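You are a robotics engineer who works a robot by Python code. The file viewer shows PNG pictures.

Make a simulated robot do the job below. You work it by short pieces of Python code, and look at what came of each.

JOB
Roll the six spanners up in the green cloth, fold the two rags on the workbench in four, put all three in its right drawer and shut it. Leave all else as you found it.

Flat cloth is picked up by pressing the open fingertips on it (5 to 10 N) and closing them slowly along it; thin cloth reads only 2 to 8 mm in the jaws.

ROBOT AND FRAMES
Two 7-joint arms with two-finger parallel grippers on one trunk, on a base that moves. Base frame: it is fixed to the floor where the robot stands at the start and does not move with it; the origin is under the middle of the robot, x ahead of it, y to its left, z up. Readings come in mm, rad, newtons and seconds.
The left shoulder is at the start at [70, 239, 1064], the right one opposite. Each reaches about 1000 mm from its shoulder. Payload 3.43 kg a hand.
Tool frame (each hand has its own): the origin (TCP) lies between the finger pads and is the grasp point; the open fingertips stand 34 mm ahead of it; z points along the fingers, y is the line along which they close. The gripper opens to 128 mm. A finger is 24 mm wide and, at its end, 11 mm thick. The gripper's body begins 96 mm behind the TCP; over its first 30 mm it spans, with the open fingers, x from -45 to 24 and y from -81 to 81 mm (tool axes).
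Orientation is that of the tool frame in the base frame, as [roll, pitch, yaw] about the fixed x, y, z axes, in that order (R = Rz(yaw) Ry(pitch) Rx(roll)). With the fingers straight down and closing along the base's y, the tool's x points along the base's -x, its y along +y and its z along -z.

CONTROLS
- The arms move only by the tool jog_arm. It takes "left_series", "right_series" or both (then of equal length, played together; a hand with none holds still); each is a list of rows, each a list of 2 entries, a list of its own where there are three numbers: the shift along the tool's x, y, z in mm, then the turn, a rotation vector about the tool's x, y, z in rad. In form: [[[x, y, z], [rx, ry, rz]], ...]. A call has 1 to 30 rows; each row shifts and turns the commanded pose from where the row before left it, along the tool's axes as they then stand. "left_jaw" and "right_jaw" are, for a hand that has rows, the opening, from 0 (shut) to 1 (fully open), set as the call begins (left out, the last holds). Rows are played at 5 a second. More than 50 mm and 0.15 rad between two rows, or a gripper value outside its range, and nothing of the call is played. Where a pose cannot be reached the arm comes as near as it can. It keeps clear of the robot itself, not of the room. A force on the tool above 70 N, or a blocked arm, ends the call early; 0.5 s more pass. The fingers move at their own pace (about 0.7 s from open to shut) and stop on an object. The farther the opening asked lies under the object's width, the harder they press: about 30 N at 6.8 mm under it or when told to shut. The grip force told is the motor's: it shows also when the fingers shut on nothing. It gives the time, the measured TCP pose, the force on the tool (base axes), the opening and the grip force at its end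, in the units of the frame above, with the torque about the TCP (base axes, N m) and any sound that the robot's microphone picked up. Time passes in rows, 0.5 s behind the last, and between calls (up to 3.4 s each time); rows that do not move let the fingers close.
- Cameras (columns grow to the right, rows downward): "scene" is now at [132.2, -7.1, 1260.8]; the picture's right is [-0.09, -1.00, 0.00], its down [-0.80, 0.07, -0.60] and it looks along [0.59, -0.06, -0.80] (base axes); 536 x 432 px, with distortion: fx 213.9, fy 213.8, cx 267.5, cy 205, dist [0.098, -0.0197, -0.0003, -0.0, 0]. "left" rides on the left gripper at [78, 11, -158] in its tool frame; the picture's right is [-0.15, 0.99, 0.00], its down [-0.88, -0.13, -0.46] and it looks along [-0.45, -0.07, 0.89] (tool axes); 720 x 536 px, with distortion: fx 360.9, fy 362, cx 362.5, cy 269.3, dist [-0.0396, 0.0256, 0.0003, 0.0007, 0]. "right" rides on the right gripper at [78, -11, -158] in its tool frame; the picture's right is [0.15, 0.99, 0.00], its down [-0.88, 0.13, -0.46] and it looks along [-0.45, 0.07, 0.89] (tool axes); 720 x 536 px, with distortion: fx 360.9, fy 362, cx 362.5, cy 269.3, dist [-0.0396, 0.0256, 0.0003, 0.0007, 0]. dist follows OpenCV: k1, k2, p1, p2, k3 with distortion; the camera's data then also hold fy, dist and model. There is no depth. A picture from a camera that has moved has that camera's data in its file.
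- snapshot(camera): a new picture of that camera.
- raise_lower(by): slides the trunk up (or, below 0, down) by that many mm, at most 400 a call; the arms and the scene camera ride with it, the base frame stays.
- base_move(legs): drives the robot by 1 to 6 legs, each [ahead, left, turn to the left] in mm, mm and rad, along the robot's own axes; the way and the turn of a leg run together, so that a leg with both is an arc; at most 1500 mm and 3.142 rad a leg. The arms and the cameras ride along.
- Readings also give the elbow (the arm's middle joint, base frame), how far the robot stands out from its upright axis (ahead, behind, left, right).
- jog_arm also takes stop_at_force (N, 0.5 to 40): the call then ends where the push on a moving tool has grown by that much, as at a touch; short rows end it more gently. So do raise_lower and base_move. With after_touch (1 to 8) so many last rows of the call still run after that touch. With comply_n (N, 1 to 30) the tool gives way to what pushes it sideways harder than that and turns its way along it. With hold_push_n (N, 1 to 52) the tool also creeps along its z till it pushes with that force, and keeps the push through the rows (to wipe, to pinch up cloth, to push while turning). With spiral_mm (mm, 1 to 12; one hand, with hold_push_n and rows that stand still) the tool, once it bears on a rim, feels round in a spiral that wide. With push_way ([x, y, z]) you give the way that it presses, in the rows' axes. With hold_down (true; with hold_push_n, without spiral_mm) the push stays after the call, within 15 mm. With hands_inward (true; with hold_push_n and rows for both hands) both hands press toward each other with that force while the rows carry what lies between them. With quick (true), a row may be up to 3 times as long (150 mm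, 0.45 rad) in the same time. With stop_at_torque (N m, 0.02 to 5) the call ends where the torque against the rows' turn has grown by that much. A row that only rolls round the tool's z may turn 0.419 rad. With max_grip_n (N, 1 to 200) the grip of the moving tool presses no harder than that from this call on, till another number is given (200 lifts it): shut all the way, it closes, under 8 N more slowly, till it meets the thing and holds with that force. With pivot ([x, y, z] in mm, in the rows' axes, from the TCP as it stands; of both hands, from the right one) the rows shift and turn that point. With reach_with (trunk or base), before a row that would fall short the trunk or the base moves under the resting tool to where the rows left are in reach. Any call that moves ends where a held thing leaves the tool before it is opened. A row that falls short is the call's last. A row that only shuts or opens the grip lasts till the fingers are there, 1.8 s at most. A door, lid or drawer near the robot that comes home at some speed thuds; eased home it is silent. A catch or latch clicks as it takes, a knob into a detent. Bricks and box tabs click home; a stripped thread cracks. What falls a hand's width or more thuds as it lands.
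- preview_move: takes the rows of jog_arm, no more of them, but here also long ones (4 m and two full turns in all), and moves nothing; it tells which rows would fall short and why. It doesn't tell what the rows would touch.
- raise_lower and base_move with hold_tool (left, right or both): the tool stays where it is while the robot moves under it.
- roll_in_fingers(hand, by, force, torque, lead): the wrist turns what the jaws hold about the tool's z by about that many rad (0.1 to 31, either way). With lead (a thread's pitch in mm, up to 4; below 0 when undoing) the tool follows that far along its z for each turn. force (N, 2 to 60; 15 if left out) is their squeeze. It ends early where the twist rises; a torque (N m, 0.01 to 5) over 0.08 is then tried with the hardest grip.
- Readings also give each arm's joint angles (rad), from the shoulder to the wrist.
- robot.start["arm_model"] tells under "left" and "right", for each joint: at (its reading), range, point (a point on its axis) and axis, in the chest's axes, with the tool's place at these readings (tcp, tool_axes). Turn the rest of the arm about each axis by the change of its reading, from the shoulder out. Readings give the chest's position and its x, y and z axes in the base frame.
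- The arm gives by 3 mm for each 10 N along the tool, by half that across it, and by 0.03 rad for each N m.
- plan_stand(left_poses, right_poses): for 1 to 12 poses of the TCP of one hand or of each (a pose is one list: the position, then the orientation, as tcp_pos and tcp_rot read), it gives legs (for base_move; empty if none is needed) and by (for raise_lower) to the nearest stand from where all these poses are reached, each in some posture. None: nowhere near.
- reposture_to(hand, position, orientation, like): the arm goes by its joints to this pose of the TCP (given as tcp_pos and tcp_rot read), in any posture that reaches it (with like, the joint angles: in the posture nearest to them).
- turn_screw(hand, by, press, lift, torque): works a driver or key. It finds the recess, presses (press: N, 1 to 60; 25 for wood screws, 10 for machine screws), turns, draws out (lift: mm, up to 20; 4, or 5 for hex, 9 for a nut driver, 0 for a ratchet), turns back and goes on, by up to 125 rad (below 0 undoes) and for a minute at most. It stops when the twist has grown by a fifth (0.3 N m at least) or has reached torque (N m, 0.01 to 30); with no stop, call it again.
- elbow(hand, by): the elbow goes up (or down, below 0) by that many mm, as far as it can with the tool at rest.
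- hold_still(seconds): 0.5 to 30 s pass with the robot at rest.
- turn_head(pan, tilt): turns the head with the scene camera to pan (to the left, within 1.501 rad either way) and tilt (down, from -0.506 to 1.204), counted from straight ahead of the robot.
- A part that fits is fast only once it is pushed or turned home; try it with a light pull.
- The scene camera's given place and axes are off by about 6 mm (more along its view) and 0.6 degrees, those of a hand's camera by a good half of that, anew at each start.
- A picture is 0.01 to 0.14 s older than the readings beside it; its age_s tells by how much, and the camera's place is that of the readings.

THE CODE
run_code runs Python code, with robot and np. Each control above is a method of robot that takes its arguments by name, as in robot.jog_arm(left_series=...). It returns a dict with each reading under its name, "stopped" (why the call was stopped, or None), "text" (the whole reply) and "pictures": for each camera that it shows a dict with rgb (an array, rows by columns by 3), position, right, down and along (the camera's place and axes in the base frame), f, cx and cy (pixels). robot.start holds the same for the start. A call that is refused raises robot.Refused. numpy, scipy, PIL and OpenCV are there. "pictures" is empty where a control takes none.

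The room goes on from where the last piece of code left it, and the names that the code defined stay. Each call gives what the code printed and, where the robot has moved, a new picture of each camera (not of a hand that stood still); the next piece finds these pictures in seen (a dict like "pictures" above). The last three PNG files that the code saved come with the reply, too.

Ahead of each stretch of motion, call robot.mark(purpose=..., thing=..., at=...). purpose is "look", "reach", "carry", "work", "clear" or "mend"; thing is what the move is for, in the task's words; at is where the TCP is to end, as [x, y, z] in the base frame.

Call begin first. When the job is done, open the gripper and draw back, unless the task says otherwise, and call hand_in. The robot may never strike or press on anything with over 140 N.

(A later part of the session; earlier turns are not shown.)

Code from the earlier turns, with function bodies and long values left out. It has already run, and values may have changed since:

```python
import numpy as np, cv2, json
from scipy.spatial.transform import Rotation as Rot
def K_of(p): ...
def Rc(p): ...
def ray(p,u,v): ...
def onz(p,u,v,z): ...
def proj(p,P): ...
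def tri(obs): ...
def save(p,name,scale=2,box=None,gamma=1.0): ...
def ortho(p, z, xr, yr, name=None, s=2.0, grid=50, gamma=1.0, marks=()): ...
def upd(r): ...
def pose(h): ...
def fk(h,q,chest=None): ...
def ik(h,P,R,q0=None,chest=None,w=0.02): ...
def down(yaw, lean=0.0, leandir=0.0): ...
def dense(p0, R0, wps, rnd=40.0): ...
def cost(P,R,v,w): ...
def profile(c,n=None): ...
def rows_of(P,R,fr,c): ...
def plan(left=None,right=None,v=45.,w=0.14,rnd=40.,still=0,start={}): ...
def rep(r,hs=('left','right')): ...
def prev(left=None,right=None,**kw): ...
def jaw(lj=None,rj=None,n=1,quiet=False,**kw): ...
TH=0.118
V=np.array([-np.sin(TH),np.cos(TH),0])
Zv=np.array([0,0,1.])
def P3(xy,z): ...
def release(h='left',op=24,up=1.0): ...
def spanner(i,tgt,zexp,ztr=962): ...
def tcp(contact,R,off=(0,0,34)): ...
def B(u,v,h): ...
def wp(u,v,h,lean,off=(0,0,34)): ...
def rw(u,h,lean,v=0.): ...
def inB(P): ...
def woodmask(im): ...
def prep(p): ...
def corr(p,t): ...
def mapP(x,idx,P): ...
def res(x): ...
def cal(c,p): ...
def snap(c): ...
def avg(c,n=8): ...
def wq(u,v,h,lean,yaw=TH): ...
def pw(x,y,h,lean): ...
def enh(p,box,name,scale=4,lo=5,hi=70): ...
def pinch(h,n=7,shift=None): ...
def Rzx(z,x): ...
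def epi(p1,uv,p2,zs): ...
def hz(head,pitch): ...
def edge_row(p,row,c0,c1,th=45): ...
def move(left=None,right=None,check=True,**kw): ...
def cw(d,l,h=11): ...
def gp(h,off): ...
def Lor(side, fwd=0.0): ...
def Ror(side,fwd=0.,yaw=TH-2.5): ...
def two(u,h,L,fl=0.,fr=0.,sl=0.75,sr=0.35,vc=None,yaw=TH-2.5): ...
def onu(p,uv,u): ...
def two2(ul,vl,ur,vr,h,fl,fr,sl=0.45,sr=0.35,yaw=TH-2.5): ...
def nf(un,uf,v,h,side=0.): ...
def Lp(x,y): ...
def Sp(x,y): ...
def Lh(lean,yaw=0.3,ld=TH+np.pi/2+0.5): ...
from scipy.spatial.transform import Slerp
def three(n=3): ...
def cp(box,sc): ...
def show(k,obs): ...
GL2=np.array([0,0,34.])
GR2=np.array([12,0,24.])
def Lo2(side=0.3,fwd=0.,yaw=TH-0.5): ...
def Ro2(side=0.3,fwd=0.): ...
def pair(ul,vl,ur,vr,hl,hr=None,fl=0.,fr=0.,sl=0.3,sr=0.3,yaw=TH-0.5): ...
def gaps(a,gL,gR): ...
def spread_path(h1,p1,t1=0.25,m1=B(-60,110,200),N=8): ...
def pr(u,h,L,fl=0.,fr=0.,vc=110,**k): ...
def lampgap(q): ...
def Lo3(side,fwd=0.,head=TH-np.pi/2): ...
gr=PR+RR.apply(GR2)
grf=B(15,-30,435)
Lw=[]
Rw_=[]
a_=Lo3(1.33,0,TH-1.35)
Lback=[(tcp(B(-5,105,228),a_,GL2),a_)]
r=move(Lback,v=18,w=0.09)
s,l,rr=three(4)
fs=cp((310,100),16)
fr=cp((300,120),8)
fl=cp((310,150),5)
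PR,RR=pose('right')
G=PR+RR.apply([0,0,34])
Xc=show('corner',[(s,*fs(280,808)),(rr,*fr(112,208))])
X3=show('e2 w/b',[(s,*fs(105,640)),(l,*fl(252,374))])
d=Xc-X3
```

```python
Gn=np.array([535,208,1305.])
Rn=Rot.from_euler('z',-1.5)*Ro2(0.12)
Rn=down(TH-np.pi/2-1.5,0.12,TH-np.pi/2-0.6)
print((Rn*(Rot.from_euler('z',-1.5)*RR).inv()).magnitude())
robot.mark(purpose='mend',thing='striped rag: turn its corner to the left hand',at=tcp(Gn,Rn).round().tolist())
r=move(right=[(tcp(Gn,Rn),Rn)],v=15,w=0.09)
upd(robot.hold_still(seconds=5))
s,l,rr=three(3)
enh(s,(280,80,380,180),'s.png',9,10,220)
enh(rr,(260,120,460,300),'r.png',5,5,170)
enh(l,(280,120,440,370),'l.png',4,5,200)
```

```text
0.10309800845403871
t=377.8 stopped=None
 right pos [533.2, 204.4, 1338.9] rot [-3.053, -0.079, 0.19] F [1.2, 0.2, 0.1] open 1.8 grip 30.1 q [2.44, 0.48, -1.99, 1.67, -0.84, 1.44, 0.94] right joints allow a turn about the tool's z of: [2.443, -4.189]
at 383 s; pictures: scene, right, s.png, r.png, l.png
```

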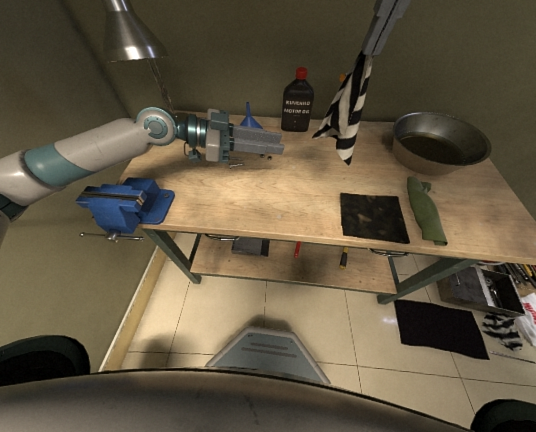

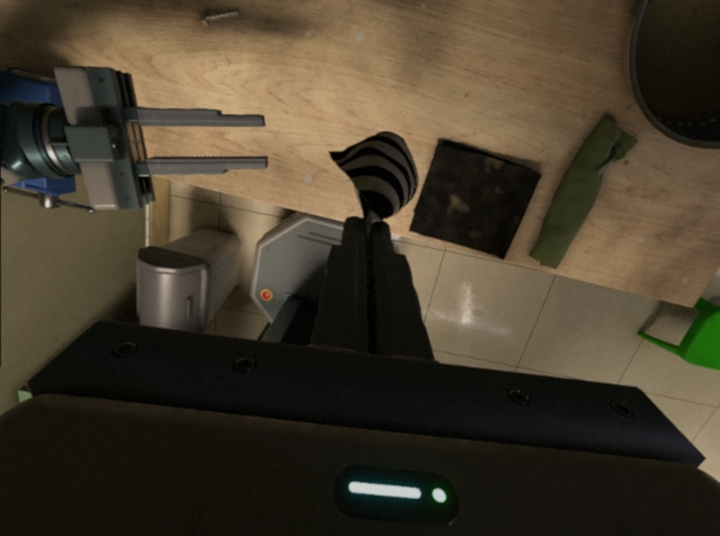

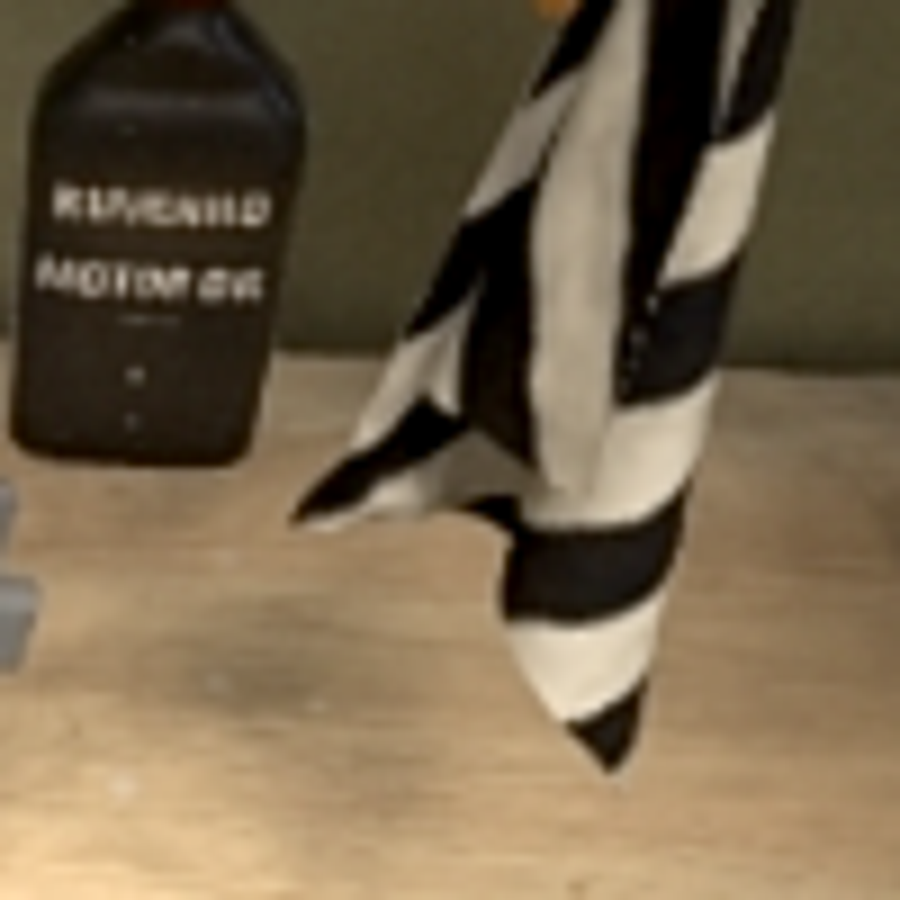

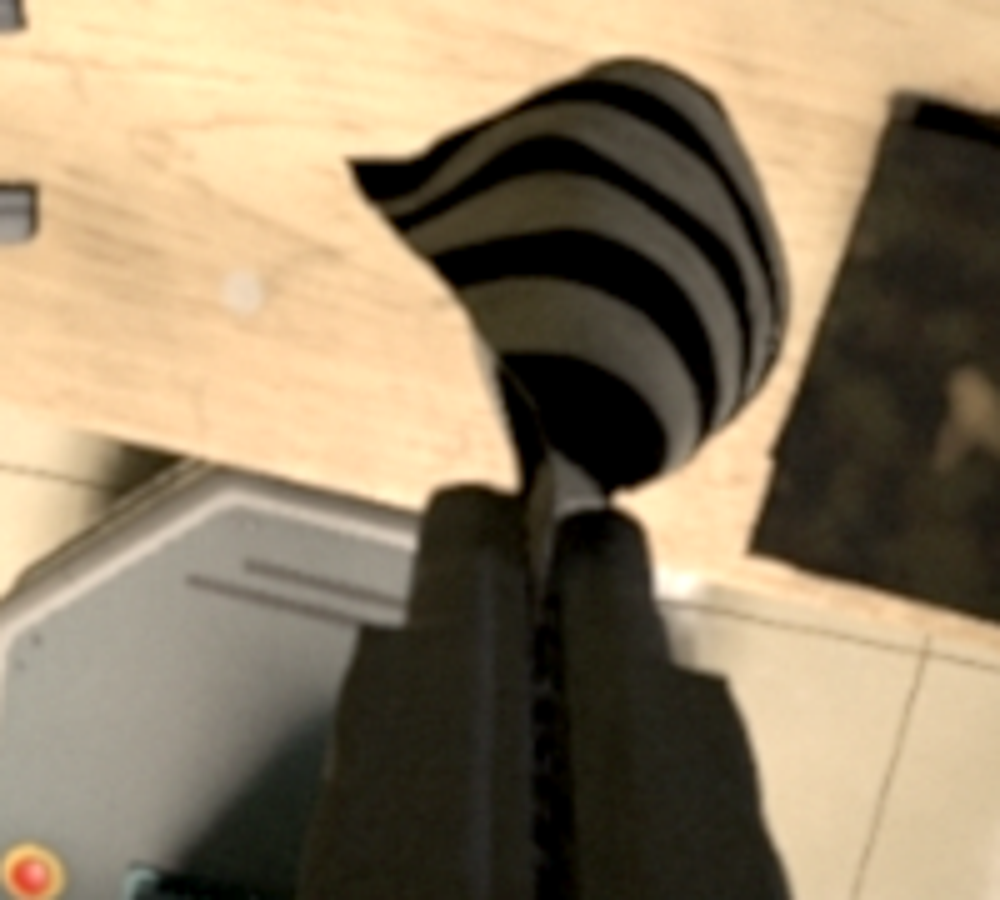

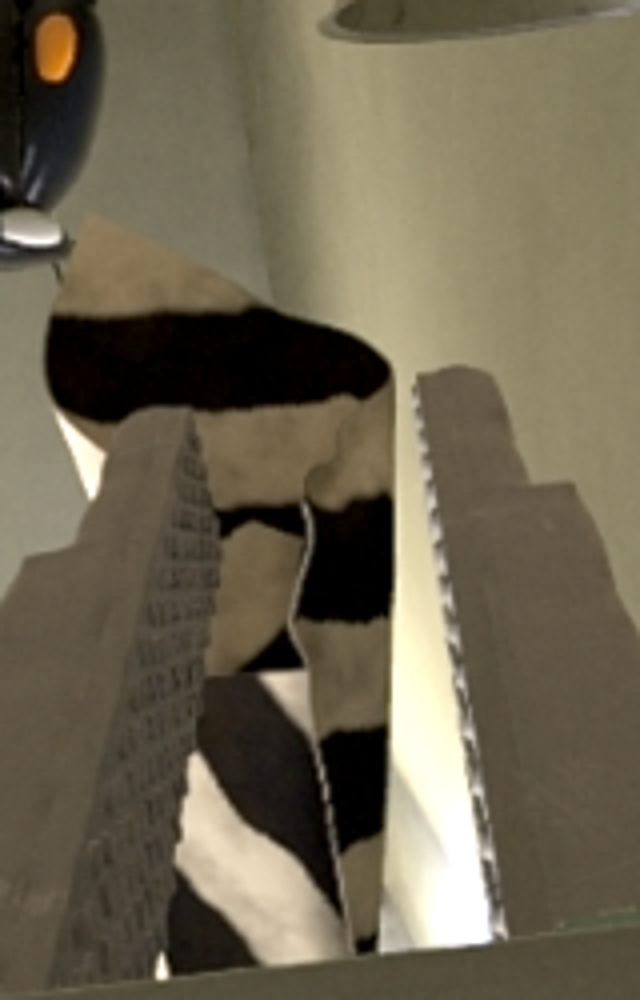

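```python
fs=cp((280,80),9);fr=cp((260,120),5);fl=cp((280,120),4)
PR,RR=pose('right');G=PR+RR.apply([0,0,34]);print(G)
Xc=show('corner',[(s,*fs(288,523)),(rr,*fr(346,159))]);print(proj(l,Xc),fl(305,505))
Xc3=show('corner3',[(s,*fs(288,523)),(rr,*fr(346,159)),(l,*fl(305,505))])
X1=show('e1 b/w',[(s,*fs(352,448)),(rr,*fr(366,198)),(l,*fl(292,622))])
X2=show('e1 w/b',[(s,*fs(402,340)),(l,*fl(314,735))])
X3=show('e2 w/b',[(s,*fs(465,508)),(l,*fl(390,385))])
PL,RL=pose('left')
for X in (Xc3,X1,X2,X3): print(RL.inv().apply(X-PL))
```

```text
[ 535.17  207.72 1305.14]
corner [ 552.02  265.45 1123.43] [2.2 2.2] len 191 rad 60 az 1.29
[[353.98 244.68]] (355.875, 245.875)
corner3 [ 552.47  265.57 1124.02] [2.  2.4 1. ] len 191 rad 60 az 1.28
e1 b/w [ 549.57  254.9  1149.73] [1.  1.  0.1] len 163 rad 49 az 1.27
e1 w/b [ 552.15  249.82 1177.22] [0.8 0.8] len 136 rad 45 az 1.19
e2 w/b [ 589.44  220.16 1108.84] [0.3 0.3] len 204 rad 56 az 0.23
[-32.2   -8.2   99.44]
[-59.39 -14.26 102.21]
[-87.43 -13.29 101.2 ]
[-30.33  11.63 156.56]
at 383 s; pictures: none, as the robot has not moved
```

```python
T1=PL+RL.apply([-42,-8,45]);T2=PL+RL.apply([-42,-8,87])
robot.mark(purpose='reach',thing='striped rag corner',at=T2.round().tolist())
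r=move(left=[(T1,RL),(T2,RL)],v=18,rnd=20,quiet=True)
a0=snap('left');s0=snap('scene')
r=jaw(lj=0,n=3,max_grip_n=200)
s,l,rr=three(2)
enh(s,(280,80,380,180),'s.png',8,10,220)
enh(a0,(280,120,440,370),'l.png',3,5,200)
enh(rr,(220,120,460,300),'r.png',4,5,170)
```

```text
t=386.2 stopped=None
 left pos [549.1, 274.0, 1136.7] rot [3.114, 1.332, 1.878] F [1.5, 0.6, -0.5] open 1.8 grip 30.2 q [1.12, 0.66, -1.18, 2.04, 1.46, -0.49, -0.17] left_mean force: [0.92, 0.62, -0.29] right_mean force: [1.24, 0.55, -0.17] left joints allow a turn about the tool's z of: [2.793, -3.316]
at 386 s; pictures: scene, left, s.png, l.png, r.png
```

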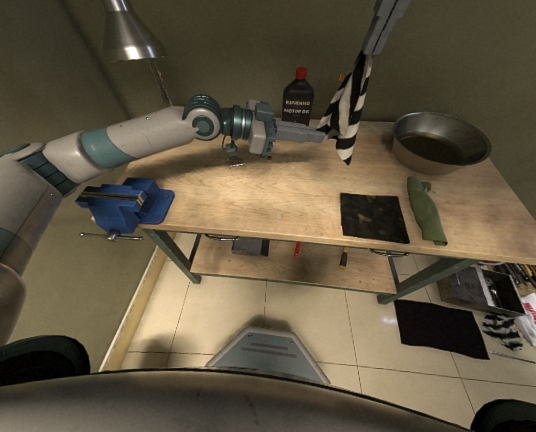

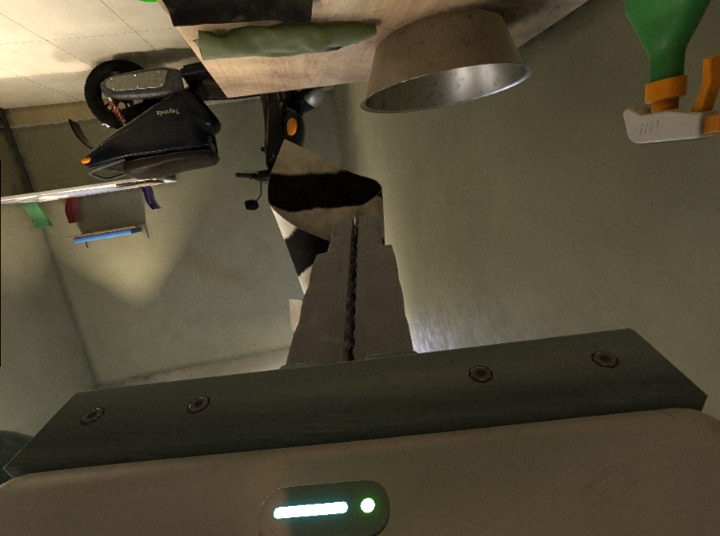

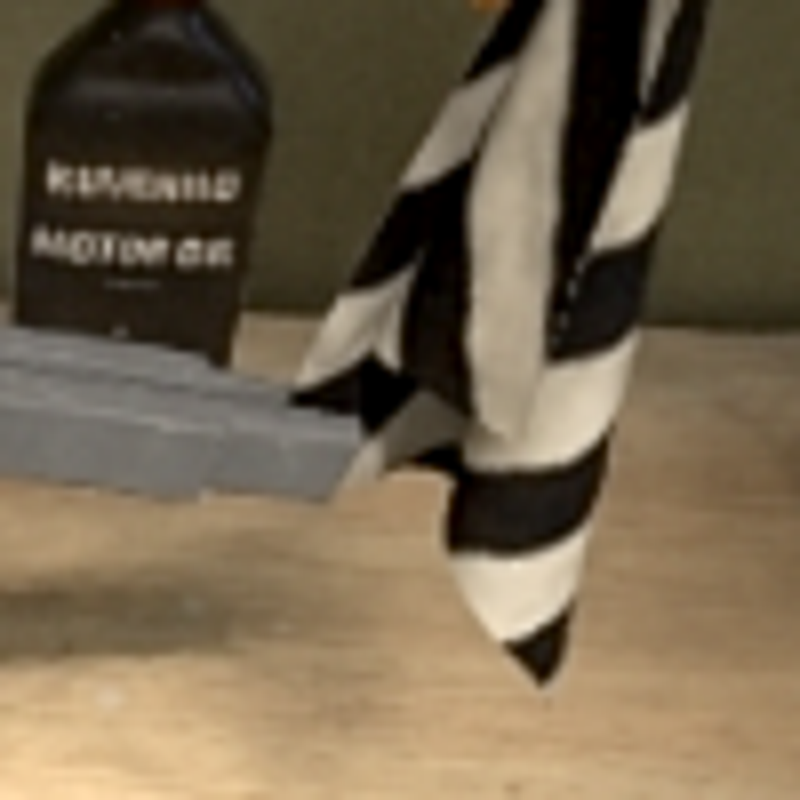

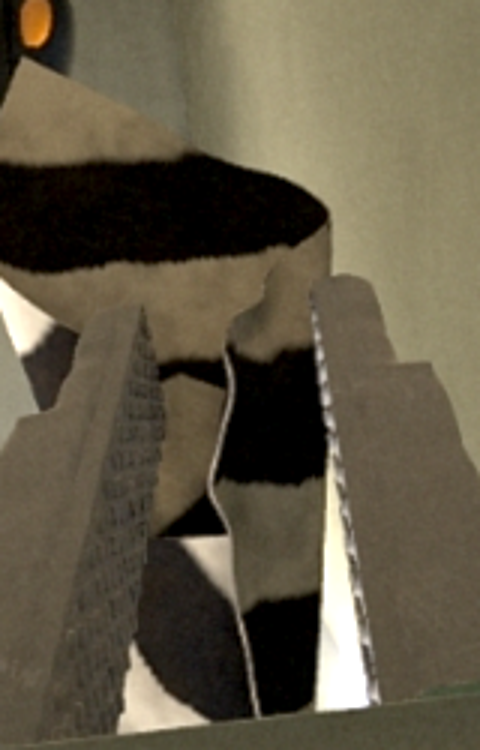

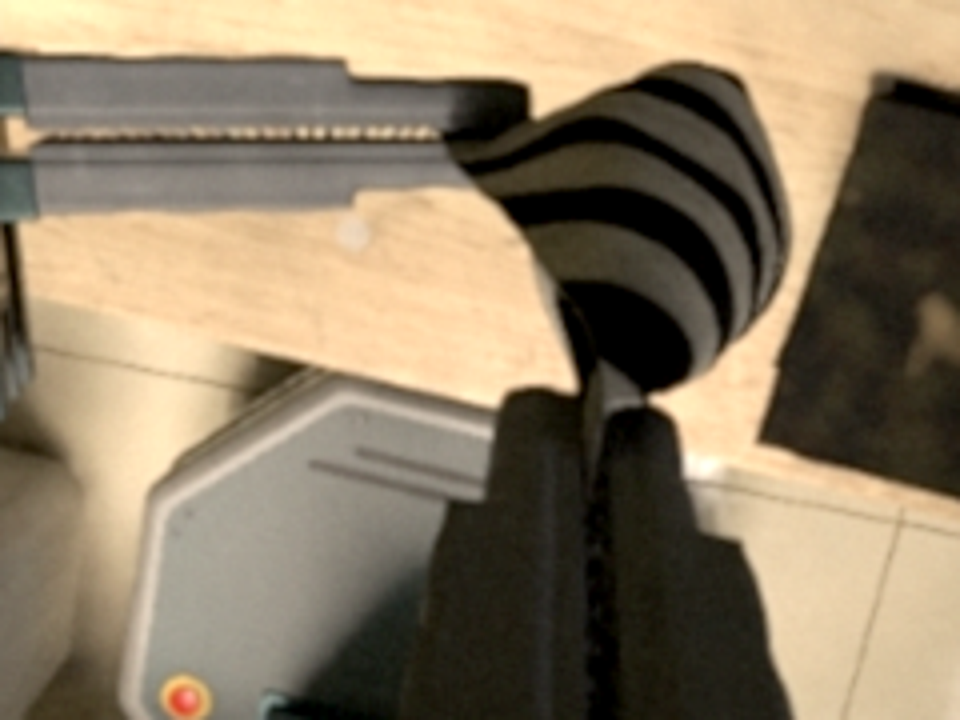

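```python
GL3=np.array([-12,0,23.]);GR3=np.array([12,0,23.])
def pair3(ul,vl,ur,vr,hl,hr=None,fl=0.,fr=0.,sl=0.1,sr=0.15):
    hr=hl if hr is None else hr
    a=Lo3(sl,fl);b=Ro2(sr,fr)
    return (tcp(B(ul,vl,hl),a,GL3),a),(tcp(B(ur,vr,hr),b,GR3),b)
def pr3(u,h,L=194,fl=0.,fr=0.,vc=90,**k): return pair3(u,vc+L/2,u,vc-L/2,h,fl=fl,fr=fr,**k)
PL,RL=pose('left');PR,RR=pose('right')
gl=PL+RL.apply(GL3);gr=PR+RR.apply(GR3);print(gl,gr,np.linalg.norm(gl-gr))
m0=(gl+gr)/2;D0=np.linalg.norm(gl-gr);d0=(gl-gr)/D0
m1=B(-150,90,195)
ax=np.cross(d0,V);ang=np.arccos(d0@V);ax/=np.linalg.norm(ax)
sll=Slerp([0,1],Rot.concatenate([RL,Lo3(0.08)]));slr=Slerp([0,0.8,1],Rot.concatenate([RR,Ro2(0.15),Ro2(0.15)]))
Lw=[];Rw_=[]
for t in np.linspace(0.125,1,8):
    d=Rot.from_rotvec(ax*ang*t).apply(d0);m=m0+(m1-m0)*t+[0,0,25*np.sin(np.pi*t)]
    Ld=D0+(194-D0)*t**1.5
    a=sll(t);b=slr(t)
    Lw.append((tcp(m+d*Ld/2,a,GL3),a));Rw_.append((tcp(m-d*Ld/2,b,GR3),b))
a=plan(Lw,Rw_,v=25,w=0.1,rnd=10);tx=robot.preview_move(**a)['text'];print(len(a['left_series']),tx[:300],gaps(a,GL3,GR3))
if 'every row' in tx and gaps(a,GL3,GR3).max()<197:
    robot.mark(purpose='work',thing='striped rag: spread it between both hands',at=Lw[-1][0].round().tolist())
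    r=upd(robot.jog_arm(**a));rep(r);print(r['left_elbow'],r['right_elbow'])
    upd(robot.hold_still(seconds=1.0))
    s,l,rr=three(2)
    save(s,'s.png',8,(235,160,345,260),gamma=0.8)
```

```text
[ 557.32  250.19 1142.92] [ 546.35  208.37 1317.01] 179.3759661588829
20 every row is in reach [179. 179. 180. 181. 182. 183. 184. 185. 186. 188. 189. 190. 192. 193. 194. 194. 193. 193. 193. 194.]
t=391.0 stopped=None
 left pos [380.6, 412.8, 1099.1] rot [-3.138, 0.08, 1.691] F [-0.5, 0.0, -0.1] open 1.8 grip 29.5 q [1.69, 0.63, -1.48, 2.31, 1.74, -1.55, 0.13]
 right pos [406.9, 192.1, 1096.4] rot [-3.138, -0.154, 1.682] F [0.9, 0.5, 0.3] open 1.8 grip 30.1 q [2.02, 0.65, -1.9, 2.33, -1.34, 1.15, 0.01] left joints allow a turn about the tool's z of: [3.142, -2.967] right joints allow a turn about the tool's z of: [3.316, -2.967]
[346.0, 767.0, 1312.0] [416.0, -172.0, 1414.0]
at 392 s; pictures: scene, right, left, s.png
```

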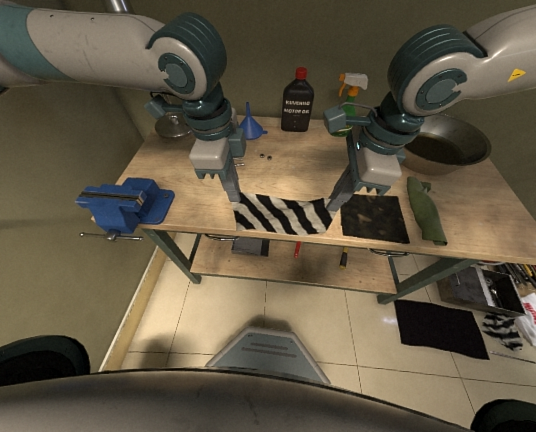

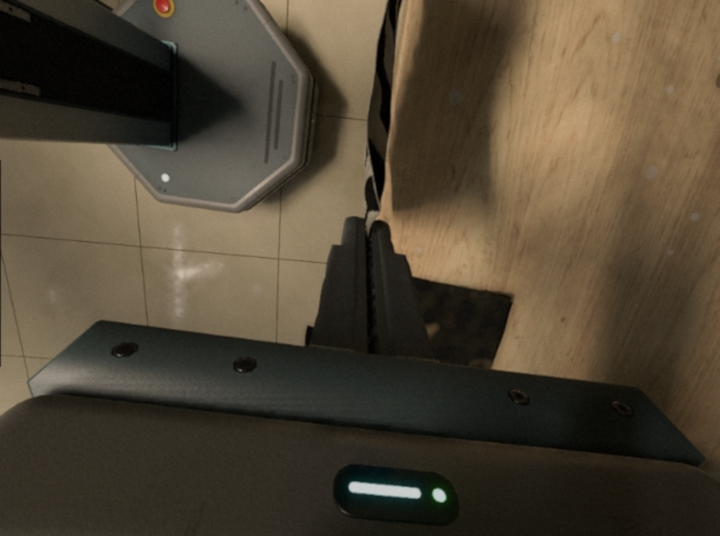

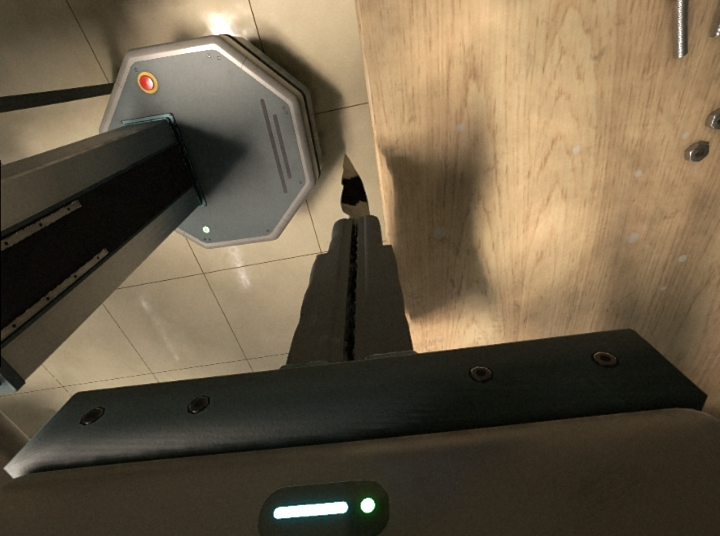

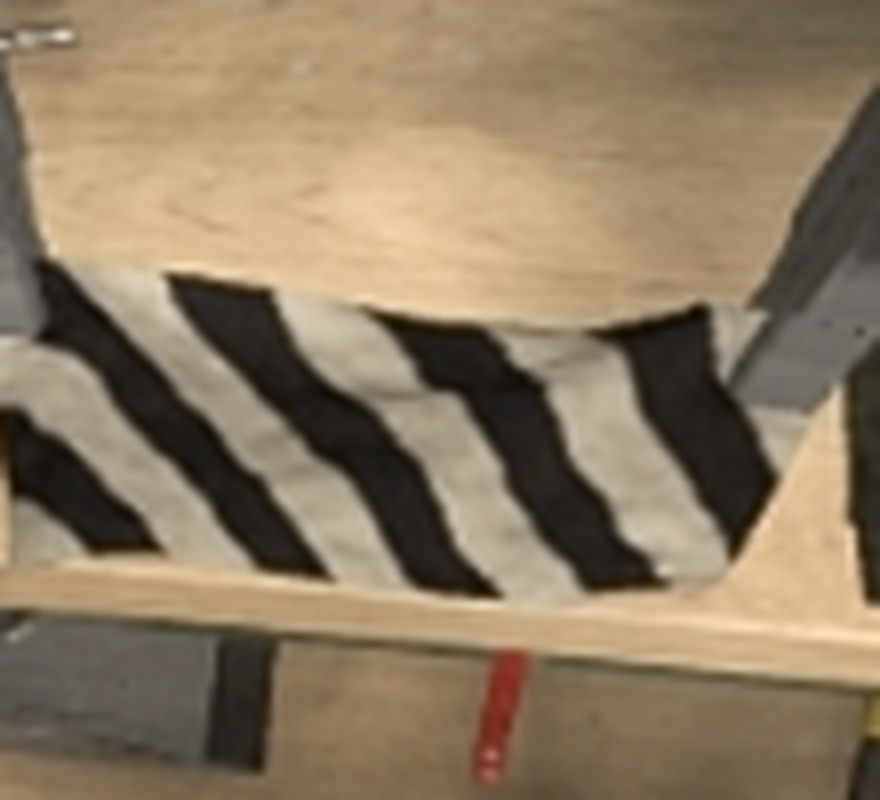

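```python
seq=[pr3(-165,55,196,0.0,0.05,sl=0.05,vc=85),pr3(-110,42,196,0.15,0.3,sl=0.03,vc=80),pr3(58,42,196,0.2,0.35,sl=0.03,vc=80)]
Lw=[x[0] for x in seq];Rw_=[x[1] for x in seq]
ql=None;g=[]
for p1,a_ in Lw:
    ql,e1,_=ik('left',p1,a_,ql);g.append(lampgap(ql))
a=plan(Lw,Rw_,v=20,w=0.1,rnd=30);tx=robot.preview_move(**a)['text'];print(g,len(a['left_series']),tx[:200],gaps(a,GL3,GR3))
if 'every row' in tx and min(g)>45:
    robot.mark(purpose='work',thing='striped rag: lay it out flat',at=Lw[-1][0].round().tolist())
    r=upd(robot.jog_arm(**a));rep(r);print(r['left_elbow'],r['right_elbow'],lampgap(r['left_joint angles']))
    s,l,rr=three(3)
    save(s,'s.png',8,(235,150,345,240),gamma=0.8)
```

```text
[136, 118, 57] 20 every row is in reach [193. 193. 194. 194. 195. 195. 196. 196. 196. 196. 196. 196. 196. 196. 196. 196. 196. 196. 196. 196.]
t=396.7 stopped=None
 left pos [593.2, 426.4, 945.0] rot [-2.944, 0.024, 1.691] F [-0.8, -0.3, -0.1] open 1.8 grip 29.4 q [1.45, 0.39, -1.61, 1.4, 1.66, -1.55, -0.56]
 right pos [622.2, 206.3, 943.6] rot [-2.796, -0.14, 1.641] F [1.3, 0.2, 0.2] open 1.8 grip 30.0 q [1.61, 0.39, -1.95, 1.25, -1.06, 1.37, -0.81] left joints allow a turn about the tool's z of: [2.269, -3.665] right joints allow a turn about the tool's z of: [4.014, -2.269]
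[399.0, 679.0, 1218.0] [484.9, -61.0, 1272.0] 58
at 397 s; pictures: scene, right, left, s.png
```

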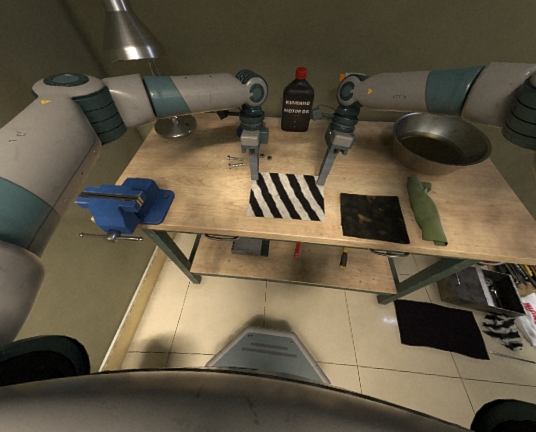

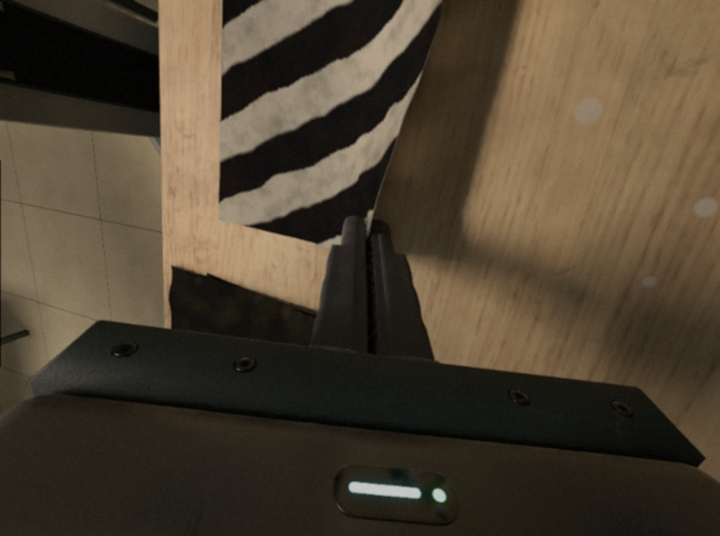

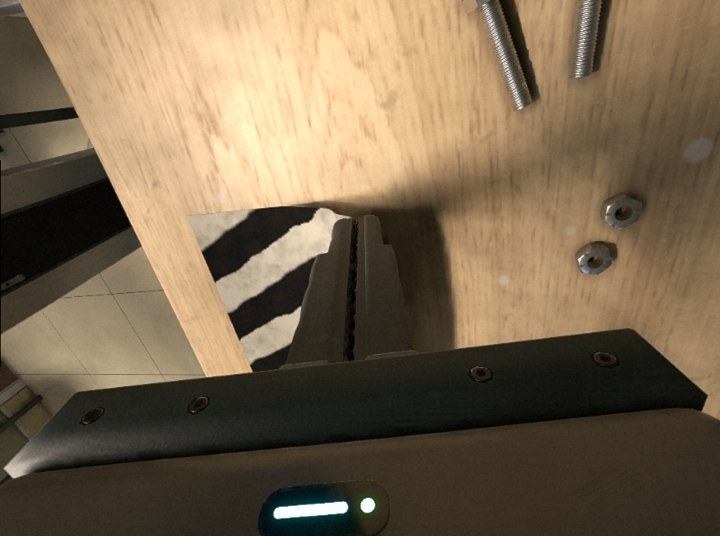

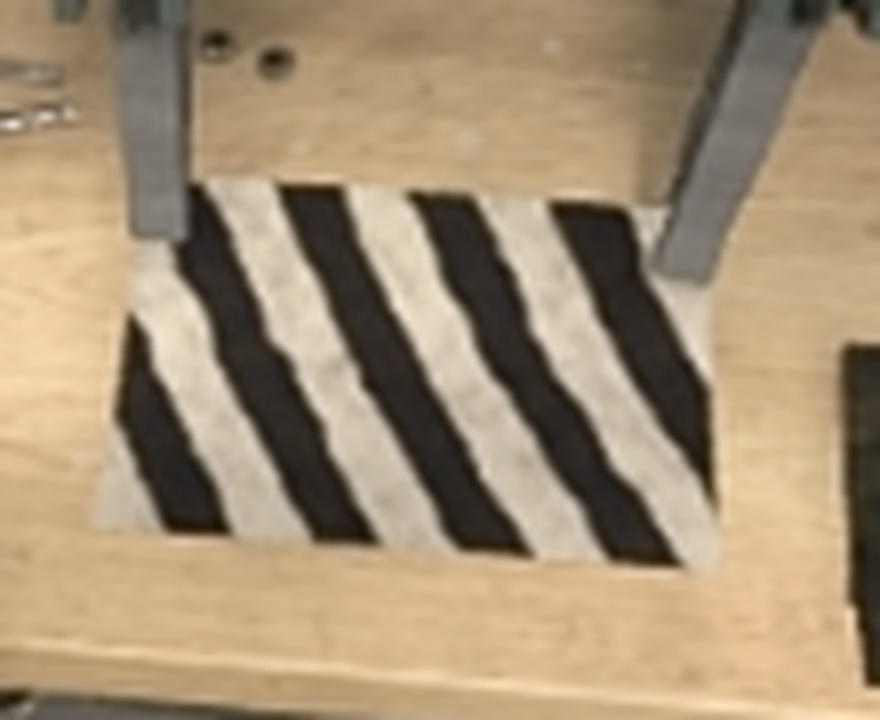

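```python
NL=inB(onz(l,186,215,882));NR=inB(onz(rr,219,219,882));print(NL,NR)
fs=cp((235,150),8);print(inB(onz(s,*fs(95,527),882)),inB(onz(s,*fs(718,572),882)))
TIP=np.array([0,0,34.])
def tips(ul,vl,ur,vr,h,fl,fr,sl=0.03,sr=0.12):
    a=Lo3(sl,fl);b=Ro2(sr,fr)
    return (tcp(B(ul,vl,h),a,TIP),a),(tcp(B(ur,vr,h),b,TIP),b)
PL,RL=pose('left');PR,RR=pose('right')
tl=inB(PL+RL.apply(TIP));tr=inB(PR+RR.apply(TIP));print(tl,tr)
```

```text
[-77.98 201.71   1.  ] [-68.81 -46.21   1.  ]
[-80.72 199.2    1.  ] [-75.08 -43.47   1.  ]
[ 55.44 188.65  30.67] [ 53.71 -27.51  30.92]
at 397 s; pictures: none, as the robot has not moved
```

```python
seq=[tips(30,188.8,34,-27.8,51,0.05,0.15),tips(5,189,13,-28,56,-0.15,-0.12),tips(-24,189.3,-14,-28.3,39,-0.42,-0.42),tips(-46,189.5,-35,-28.5,22,-0.6,-0.6)]
fin=[tips(-55,189.5,-44,-28.5,12,-0.62,-0.62)]
prev([x[0] for x in seq+fin],[x[1] for x in seq+fin],rnd=8)
robot.mark(purpose='work',thing='striped rag: first fold',at=fin[0][0][0].round().tolist())
r=move([x[0] for x in seq],[x[1] for x in seq],v=16,w=0.08,rnd=15)
s,l,rr=three(3)
save(s,'s.png',8,(235,160,345,240),gamma=0.8)
save(l,'l.png',3,(220,130,520,380),gamma=0.8)
save(rr,'r.png',3,(240,0,540,300),gamma=0.7)
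```

```text
every row is in reach
t=400.3 stopped=None
 left pos [466.9, 412.2, 931.8] rot [2.545, 0.03, 1.672] F [0.9, 1.2, 0.1] open 1.8 grip 29.9 q [1.39, 0.54, -1.85, 2.36, 0.61, -1.59, 0.34]
 right pos [504.1, 191.6, 931.2] rot [2.541, -0.101, 1.754] F [-1.4, 1.6, -1.0] open 1.8 grip 30.2 q [1.64, 0.59, -2.15, 2.37, -2.58, 1.27, 0.46] left joints allow a turn about the tool's z of: [4.014, -3.665] right joints allow a turn about the tool's z of: [3.665, -3.84]
at 400 s; pictures: scene, right, left, s.png, l.png, r.png
```

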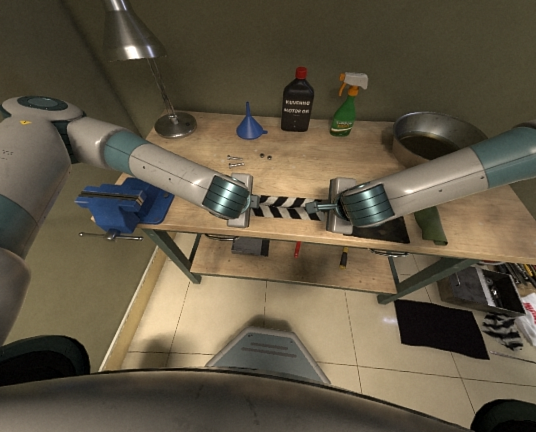

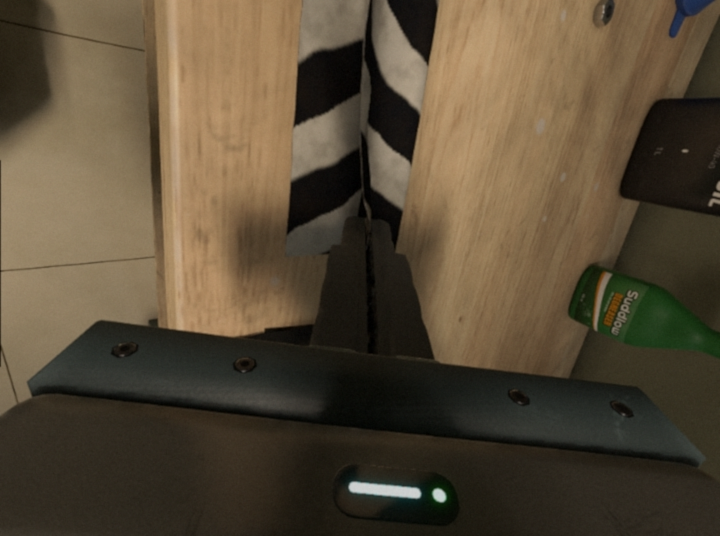

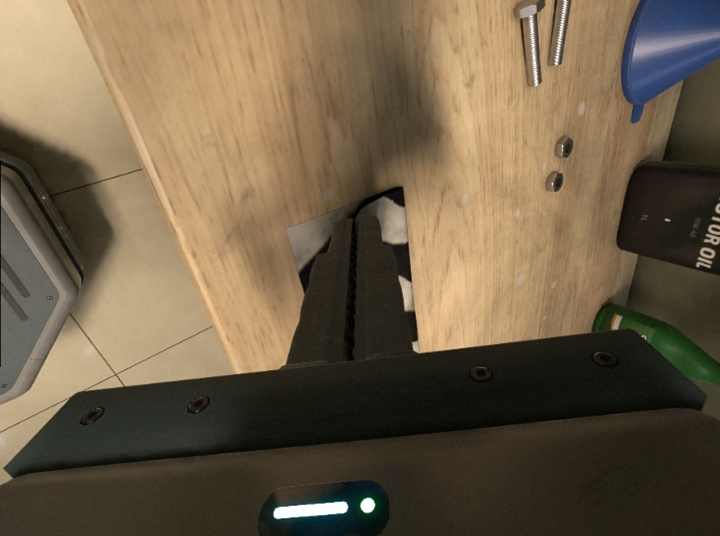

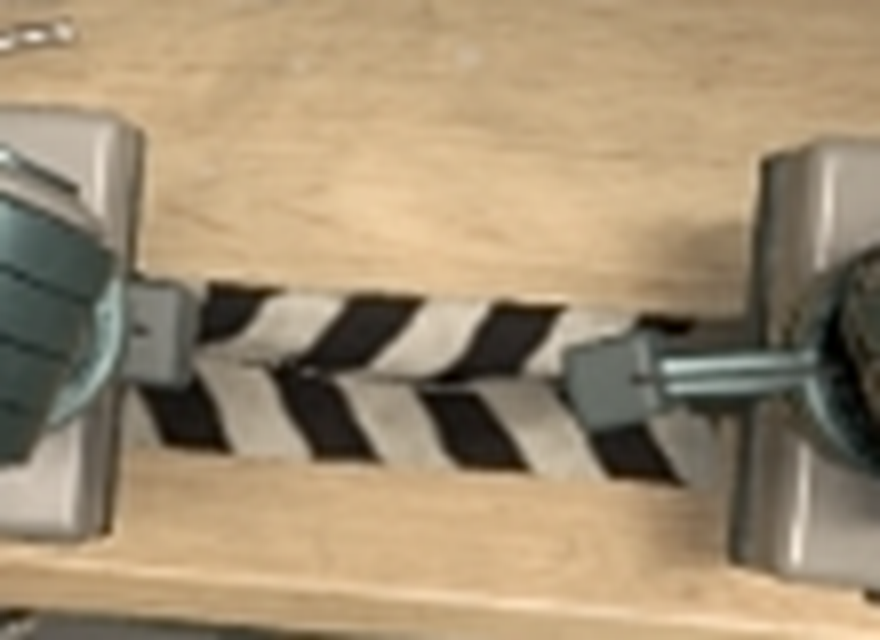

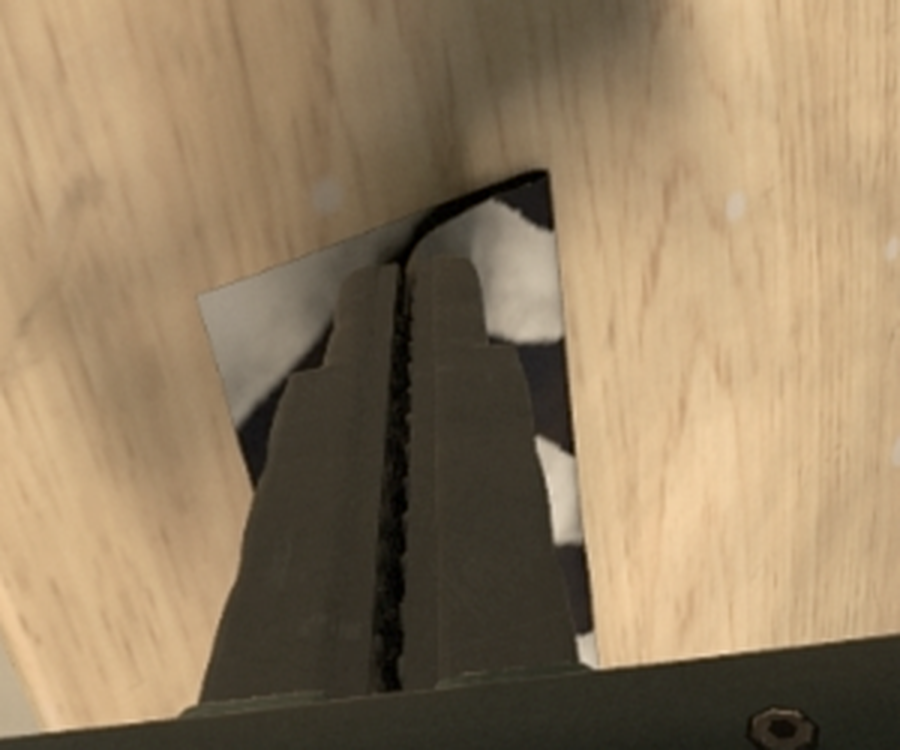

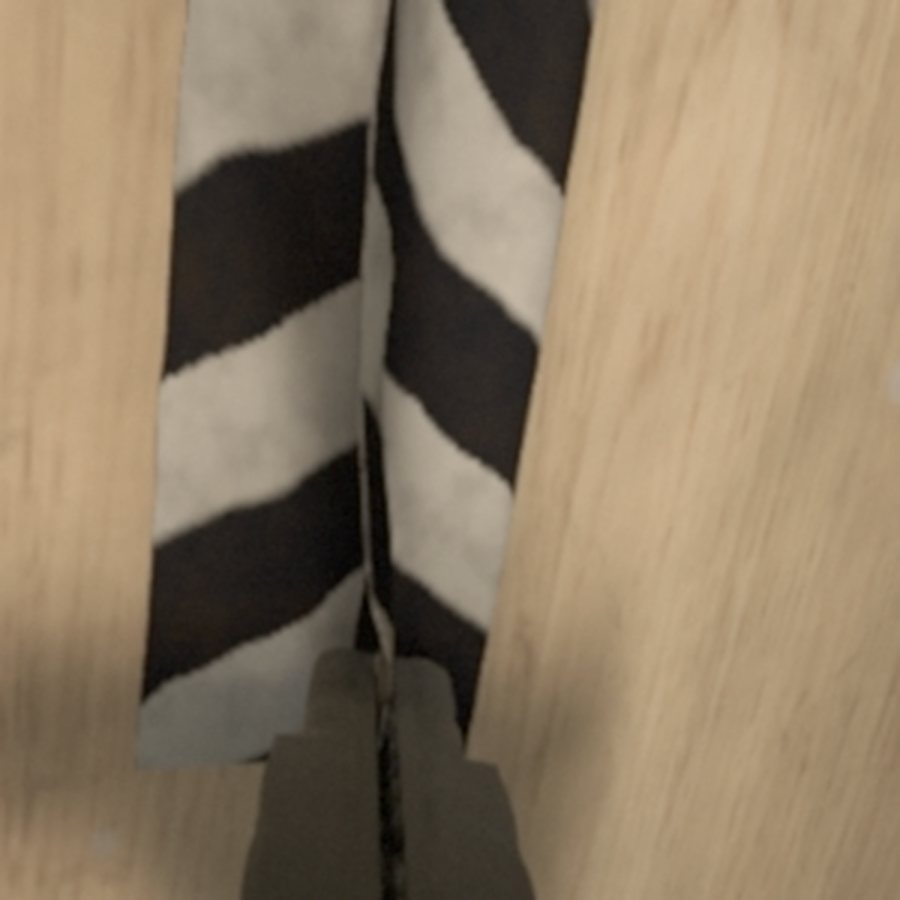

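```python
print('NL',inB(onz(l,286,228.7,882)),'crease',inB(onz(l,402.5,188.5,886)),inB(onz(l,418,345,886)))
print('NR',inB(onz(rr,285.3,256,882)),'crease',inB(onz(rr,396,250,886)),inB(onz(rr,436,10,886)),'near edge',inB(onz(rr,301,10,882)))
```

```text
NL [-79.74 201.81   1.  ] crease [  2.68 201.92   5.  ] [ 4.04 66.57  5.  ]
NR [-72.38 -46.32   1.  ] crease [  9.39 -45.49   5.  ] [ 4.84 98.88  5.  ] near edge [-75.47  75.96   1.  ]
at 400 s; pictures: none, as the robot has not moved
```

```python
fin=tips(-54,189.7,-44,-29,13.5,-0.62,-0.62)
r=move([fin[0]],[fin[1]],v=8,quiet=True)
robot.mark(purpose='clear',thing='striped rag',at=(fin[0][0]+fin[0][1].apply([0,0,-45])).round().tolist())
jaw(13,13,n=1,quiet=True)
out1=tips(-76,189.7,-66,-29,30,-0.55,-0.55);out2=tips(-84,189.7,-74,-29,60,-0.35,-0.35)
r=move([out1[0],out2[0]],[out1[1],out2[1]],v=12,w=0.07,rnd=10)
s,l,rr=three(3)
save(s,'s.png',8,(235,160,345,240),gamma=0.8)
```

```text
t=404.1 stopped=None
 left pos [436.6, 409.0, 973.4] rot [2.794, 0.028, 1.676] F [0.5, 0.6, 0.3] open 12.8 grip 0.1 q [1.48, 0.56, -1.7, 2.36, 1.04, -1.56, 0.26]
 right pos [471.8, 188.6, 972.2] rot [2.782, -0.117, 1.73] F [-0.6, 0.9, -1.0] open 12.8 grip 0.1 q [1.8, 0.61, -2.1, 2.38, -2.15, 1.13, 0.34] left joints allow a turn about the tool's z of: [3.84, -2.967] right joints allow a turn about the tool's z of: [3.316, -3.665]
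at 404 s; pictures: scene, right, left, s.png
```

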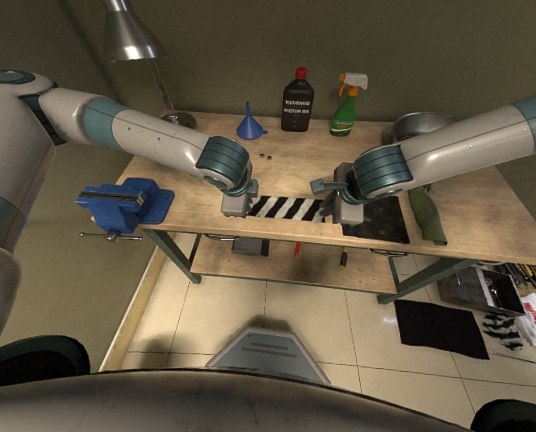

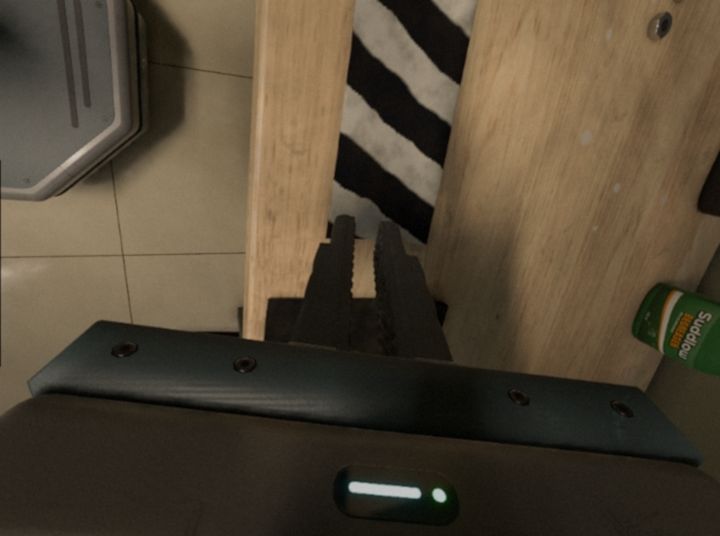

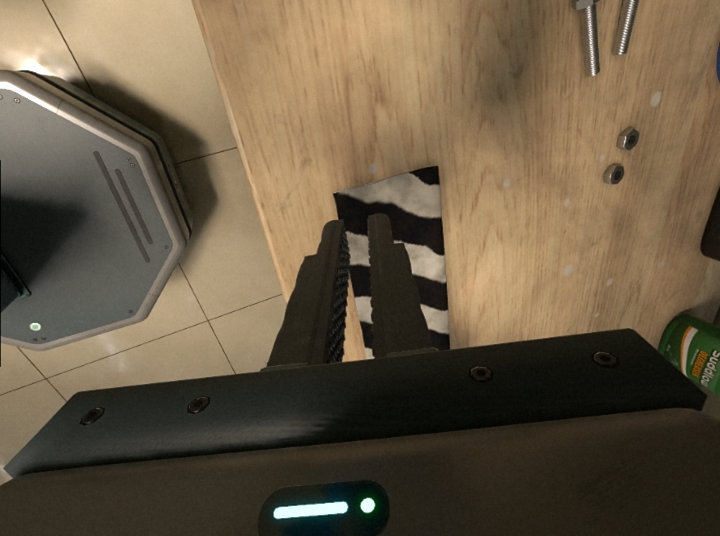

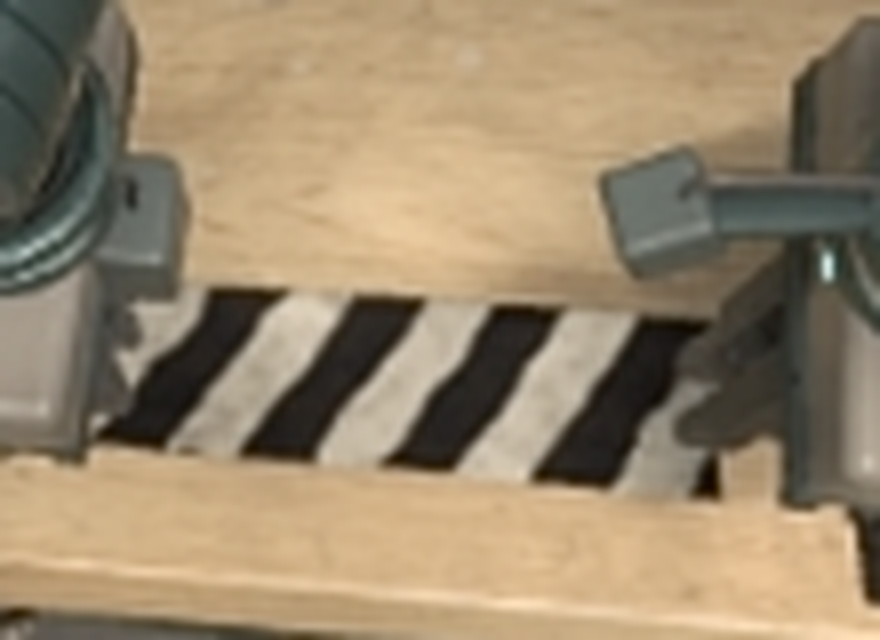

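```python
c1=inB(onz(l,333,194,885));c2=inB(onz(l,438.5,166.5,886));c3=inB(onz(rr,325.5,238,885));c4=inB(onz(rr,427,243,886));print(c1,c2,c3,c4)
mid=(c1+c2+c3+c4)/4;sk=np.arctan2((c3+c4-c1-c2)[0],(c1+c2-c3-c4)[1]);print(mid,sk)
Rm=down(TH+sk)
Tm=tcp(B(mid[0],mid[1],8),Rm)
Lw=[(tcp(B(-55,125,70),down(TH-0.5,0.1,np.pi)),down(TH-0.5,0.1,np.pi)),(Tm+[0,0,35],Rm),(Tm,Rm)]
Rp=Ro2(0.1,-0.2);Rw_=[(tcp(B(-70,-200,100),Rp),Rp),(tcp(B(-65,-300,100),Rp),Rp)]
a=plan(Lw,Rw_,v=35,w=0.12,rnd=30);print(len(a['left_series']),robot.preview_move(**a)['text'][:200],gaps(a,TIP,TIP))
```

```text
[-81.56 202.09   4.  ] [  1.3  203.15   5.  ] [-78.74 -46.23   4.  ] [  7.34 -46.28   5.  ]
[-37.92  78.18   4.5 ] 0.01781116905758913
17 every row is in reach [222. 231. 242. 253. 264. 276. 287. 298. 309. 319. 329. 338. 347. 356. 367. 381. 390.]
at 404 s; pictures: scene
```

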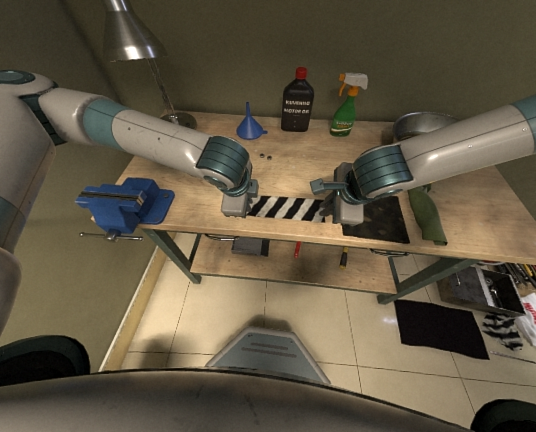

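```python
robot.mark(purpose='reach',thing='striped rag: its middle, for the second fold',at=Tm.round().tolist())
r=upd(robot.jog_arm(**a,left_jaw=36/128));rep(r)
l0=snap('left')
print([inB(onz(l0,*uv,885)).round(1) for uv in [(362,230)]])
r=pinch('left',7)
s,l,rr=three(2)
save(l0,'l0.png',2,(100,100,620,400),gamma=0.8)
save(s,'s.png',8,(235,160,345,240),gamma=0.8)
```

```text
t=408.8 stopped=None
 left pos [507.0, 304.3, 922.5] rot [3.135, -0.002, -3.004] F [0.0, -0.6, 0.1] open 35.9 grip 0.1 q [1.29, 0.26, -1.5, 1.76, 1.31, -1.62, 1.51]
 right pos [517.7, -79.3, 1013.6] rot [2.944, -0.098, 1.705] F [0.5, 0.8, -0.2] open 12.8 grip 0.0 q [1.97, 1.28, -2.11, 2.15, -1.65, 1.18, -0.72] left joints allow a turn about the tool's z of: [4.538, -1.571] right joints allow a turn about the tool's z of: [3.665, -2.269]
[array([-41.7,  82.6,   4. ])]
t=412.6 stopped=None
 left pos [507.9, 304.4, 915.7] rot [3.142, -0.004, -3.007] F [-0.2, 0.5, 7.1] open 3.3 grip 8.8 q [1.28, 0.27, -1.5, 1.76, 1.3, -1.61, 1.5] left_mean force: [-0.61, 0.2, 7.16] right_mean force: [0.37, 0.71, -0.28] left joints allow a turn about the tool's z of: [4.538, -1.571]
at 413 s; pictures: scene, right, left, l0.png, s.png
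```

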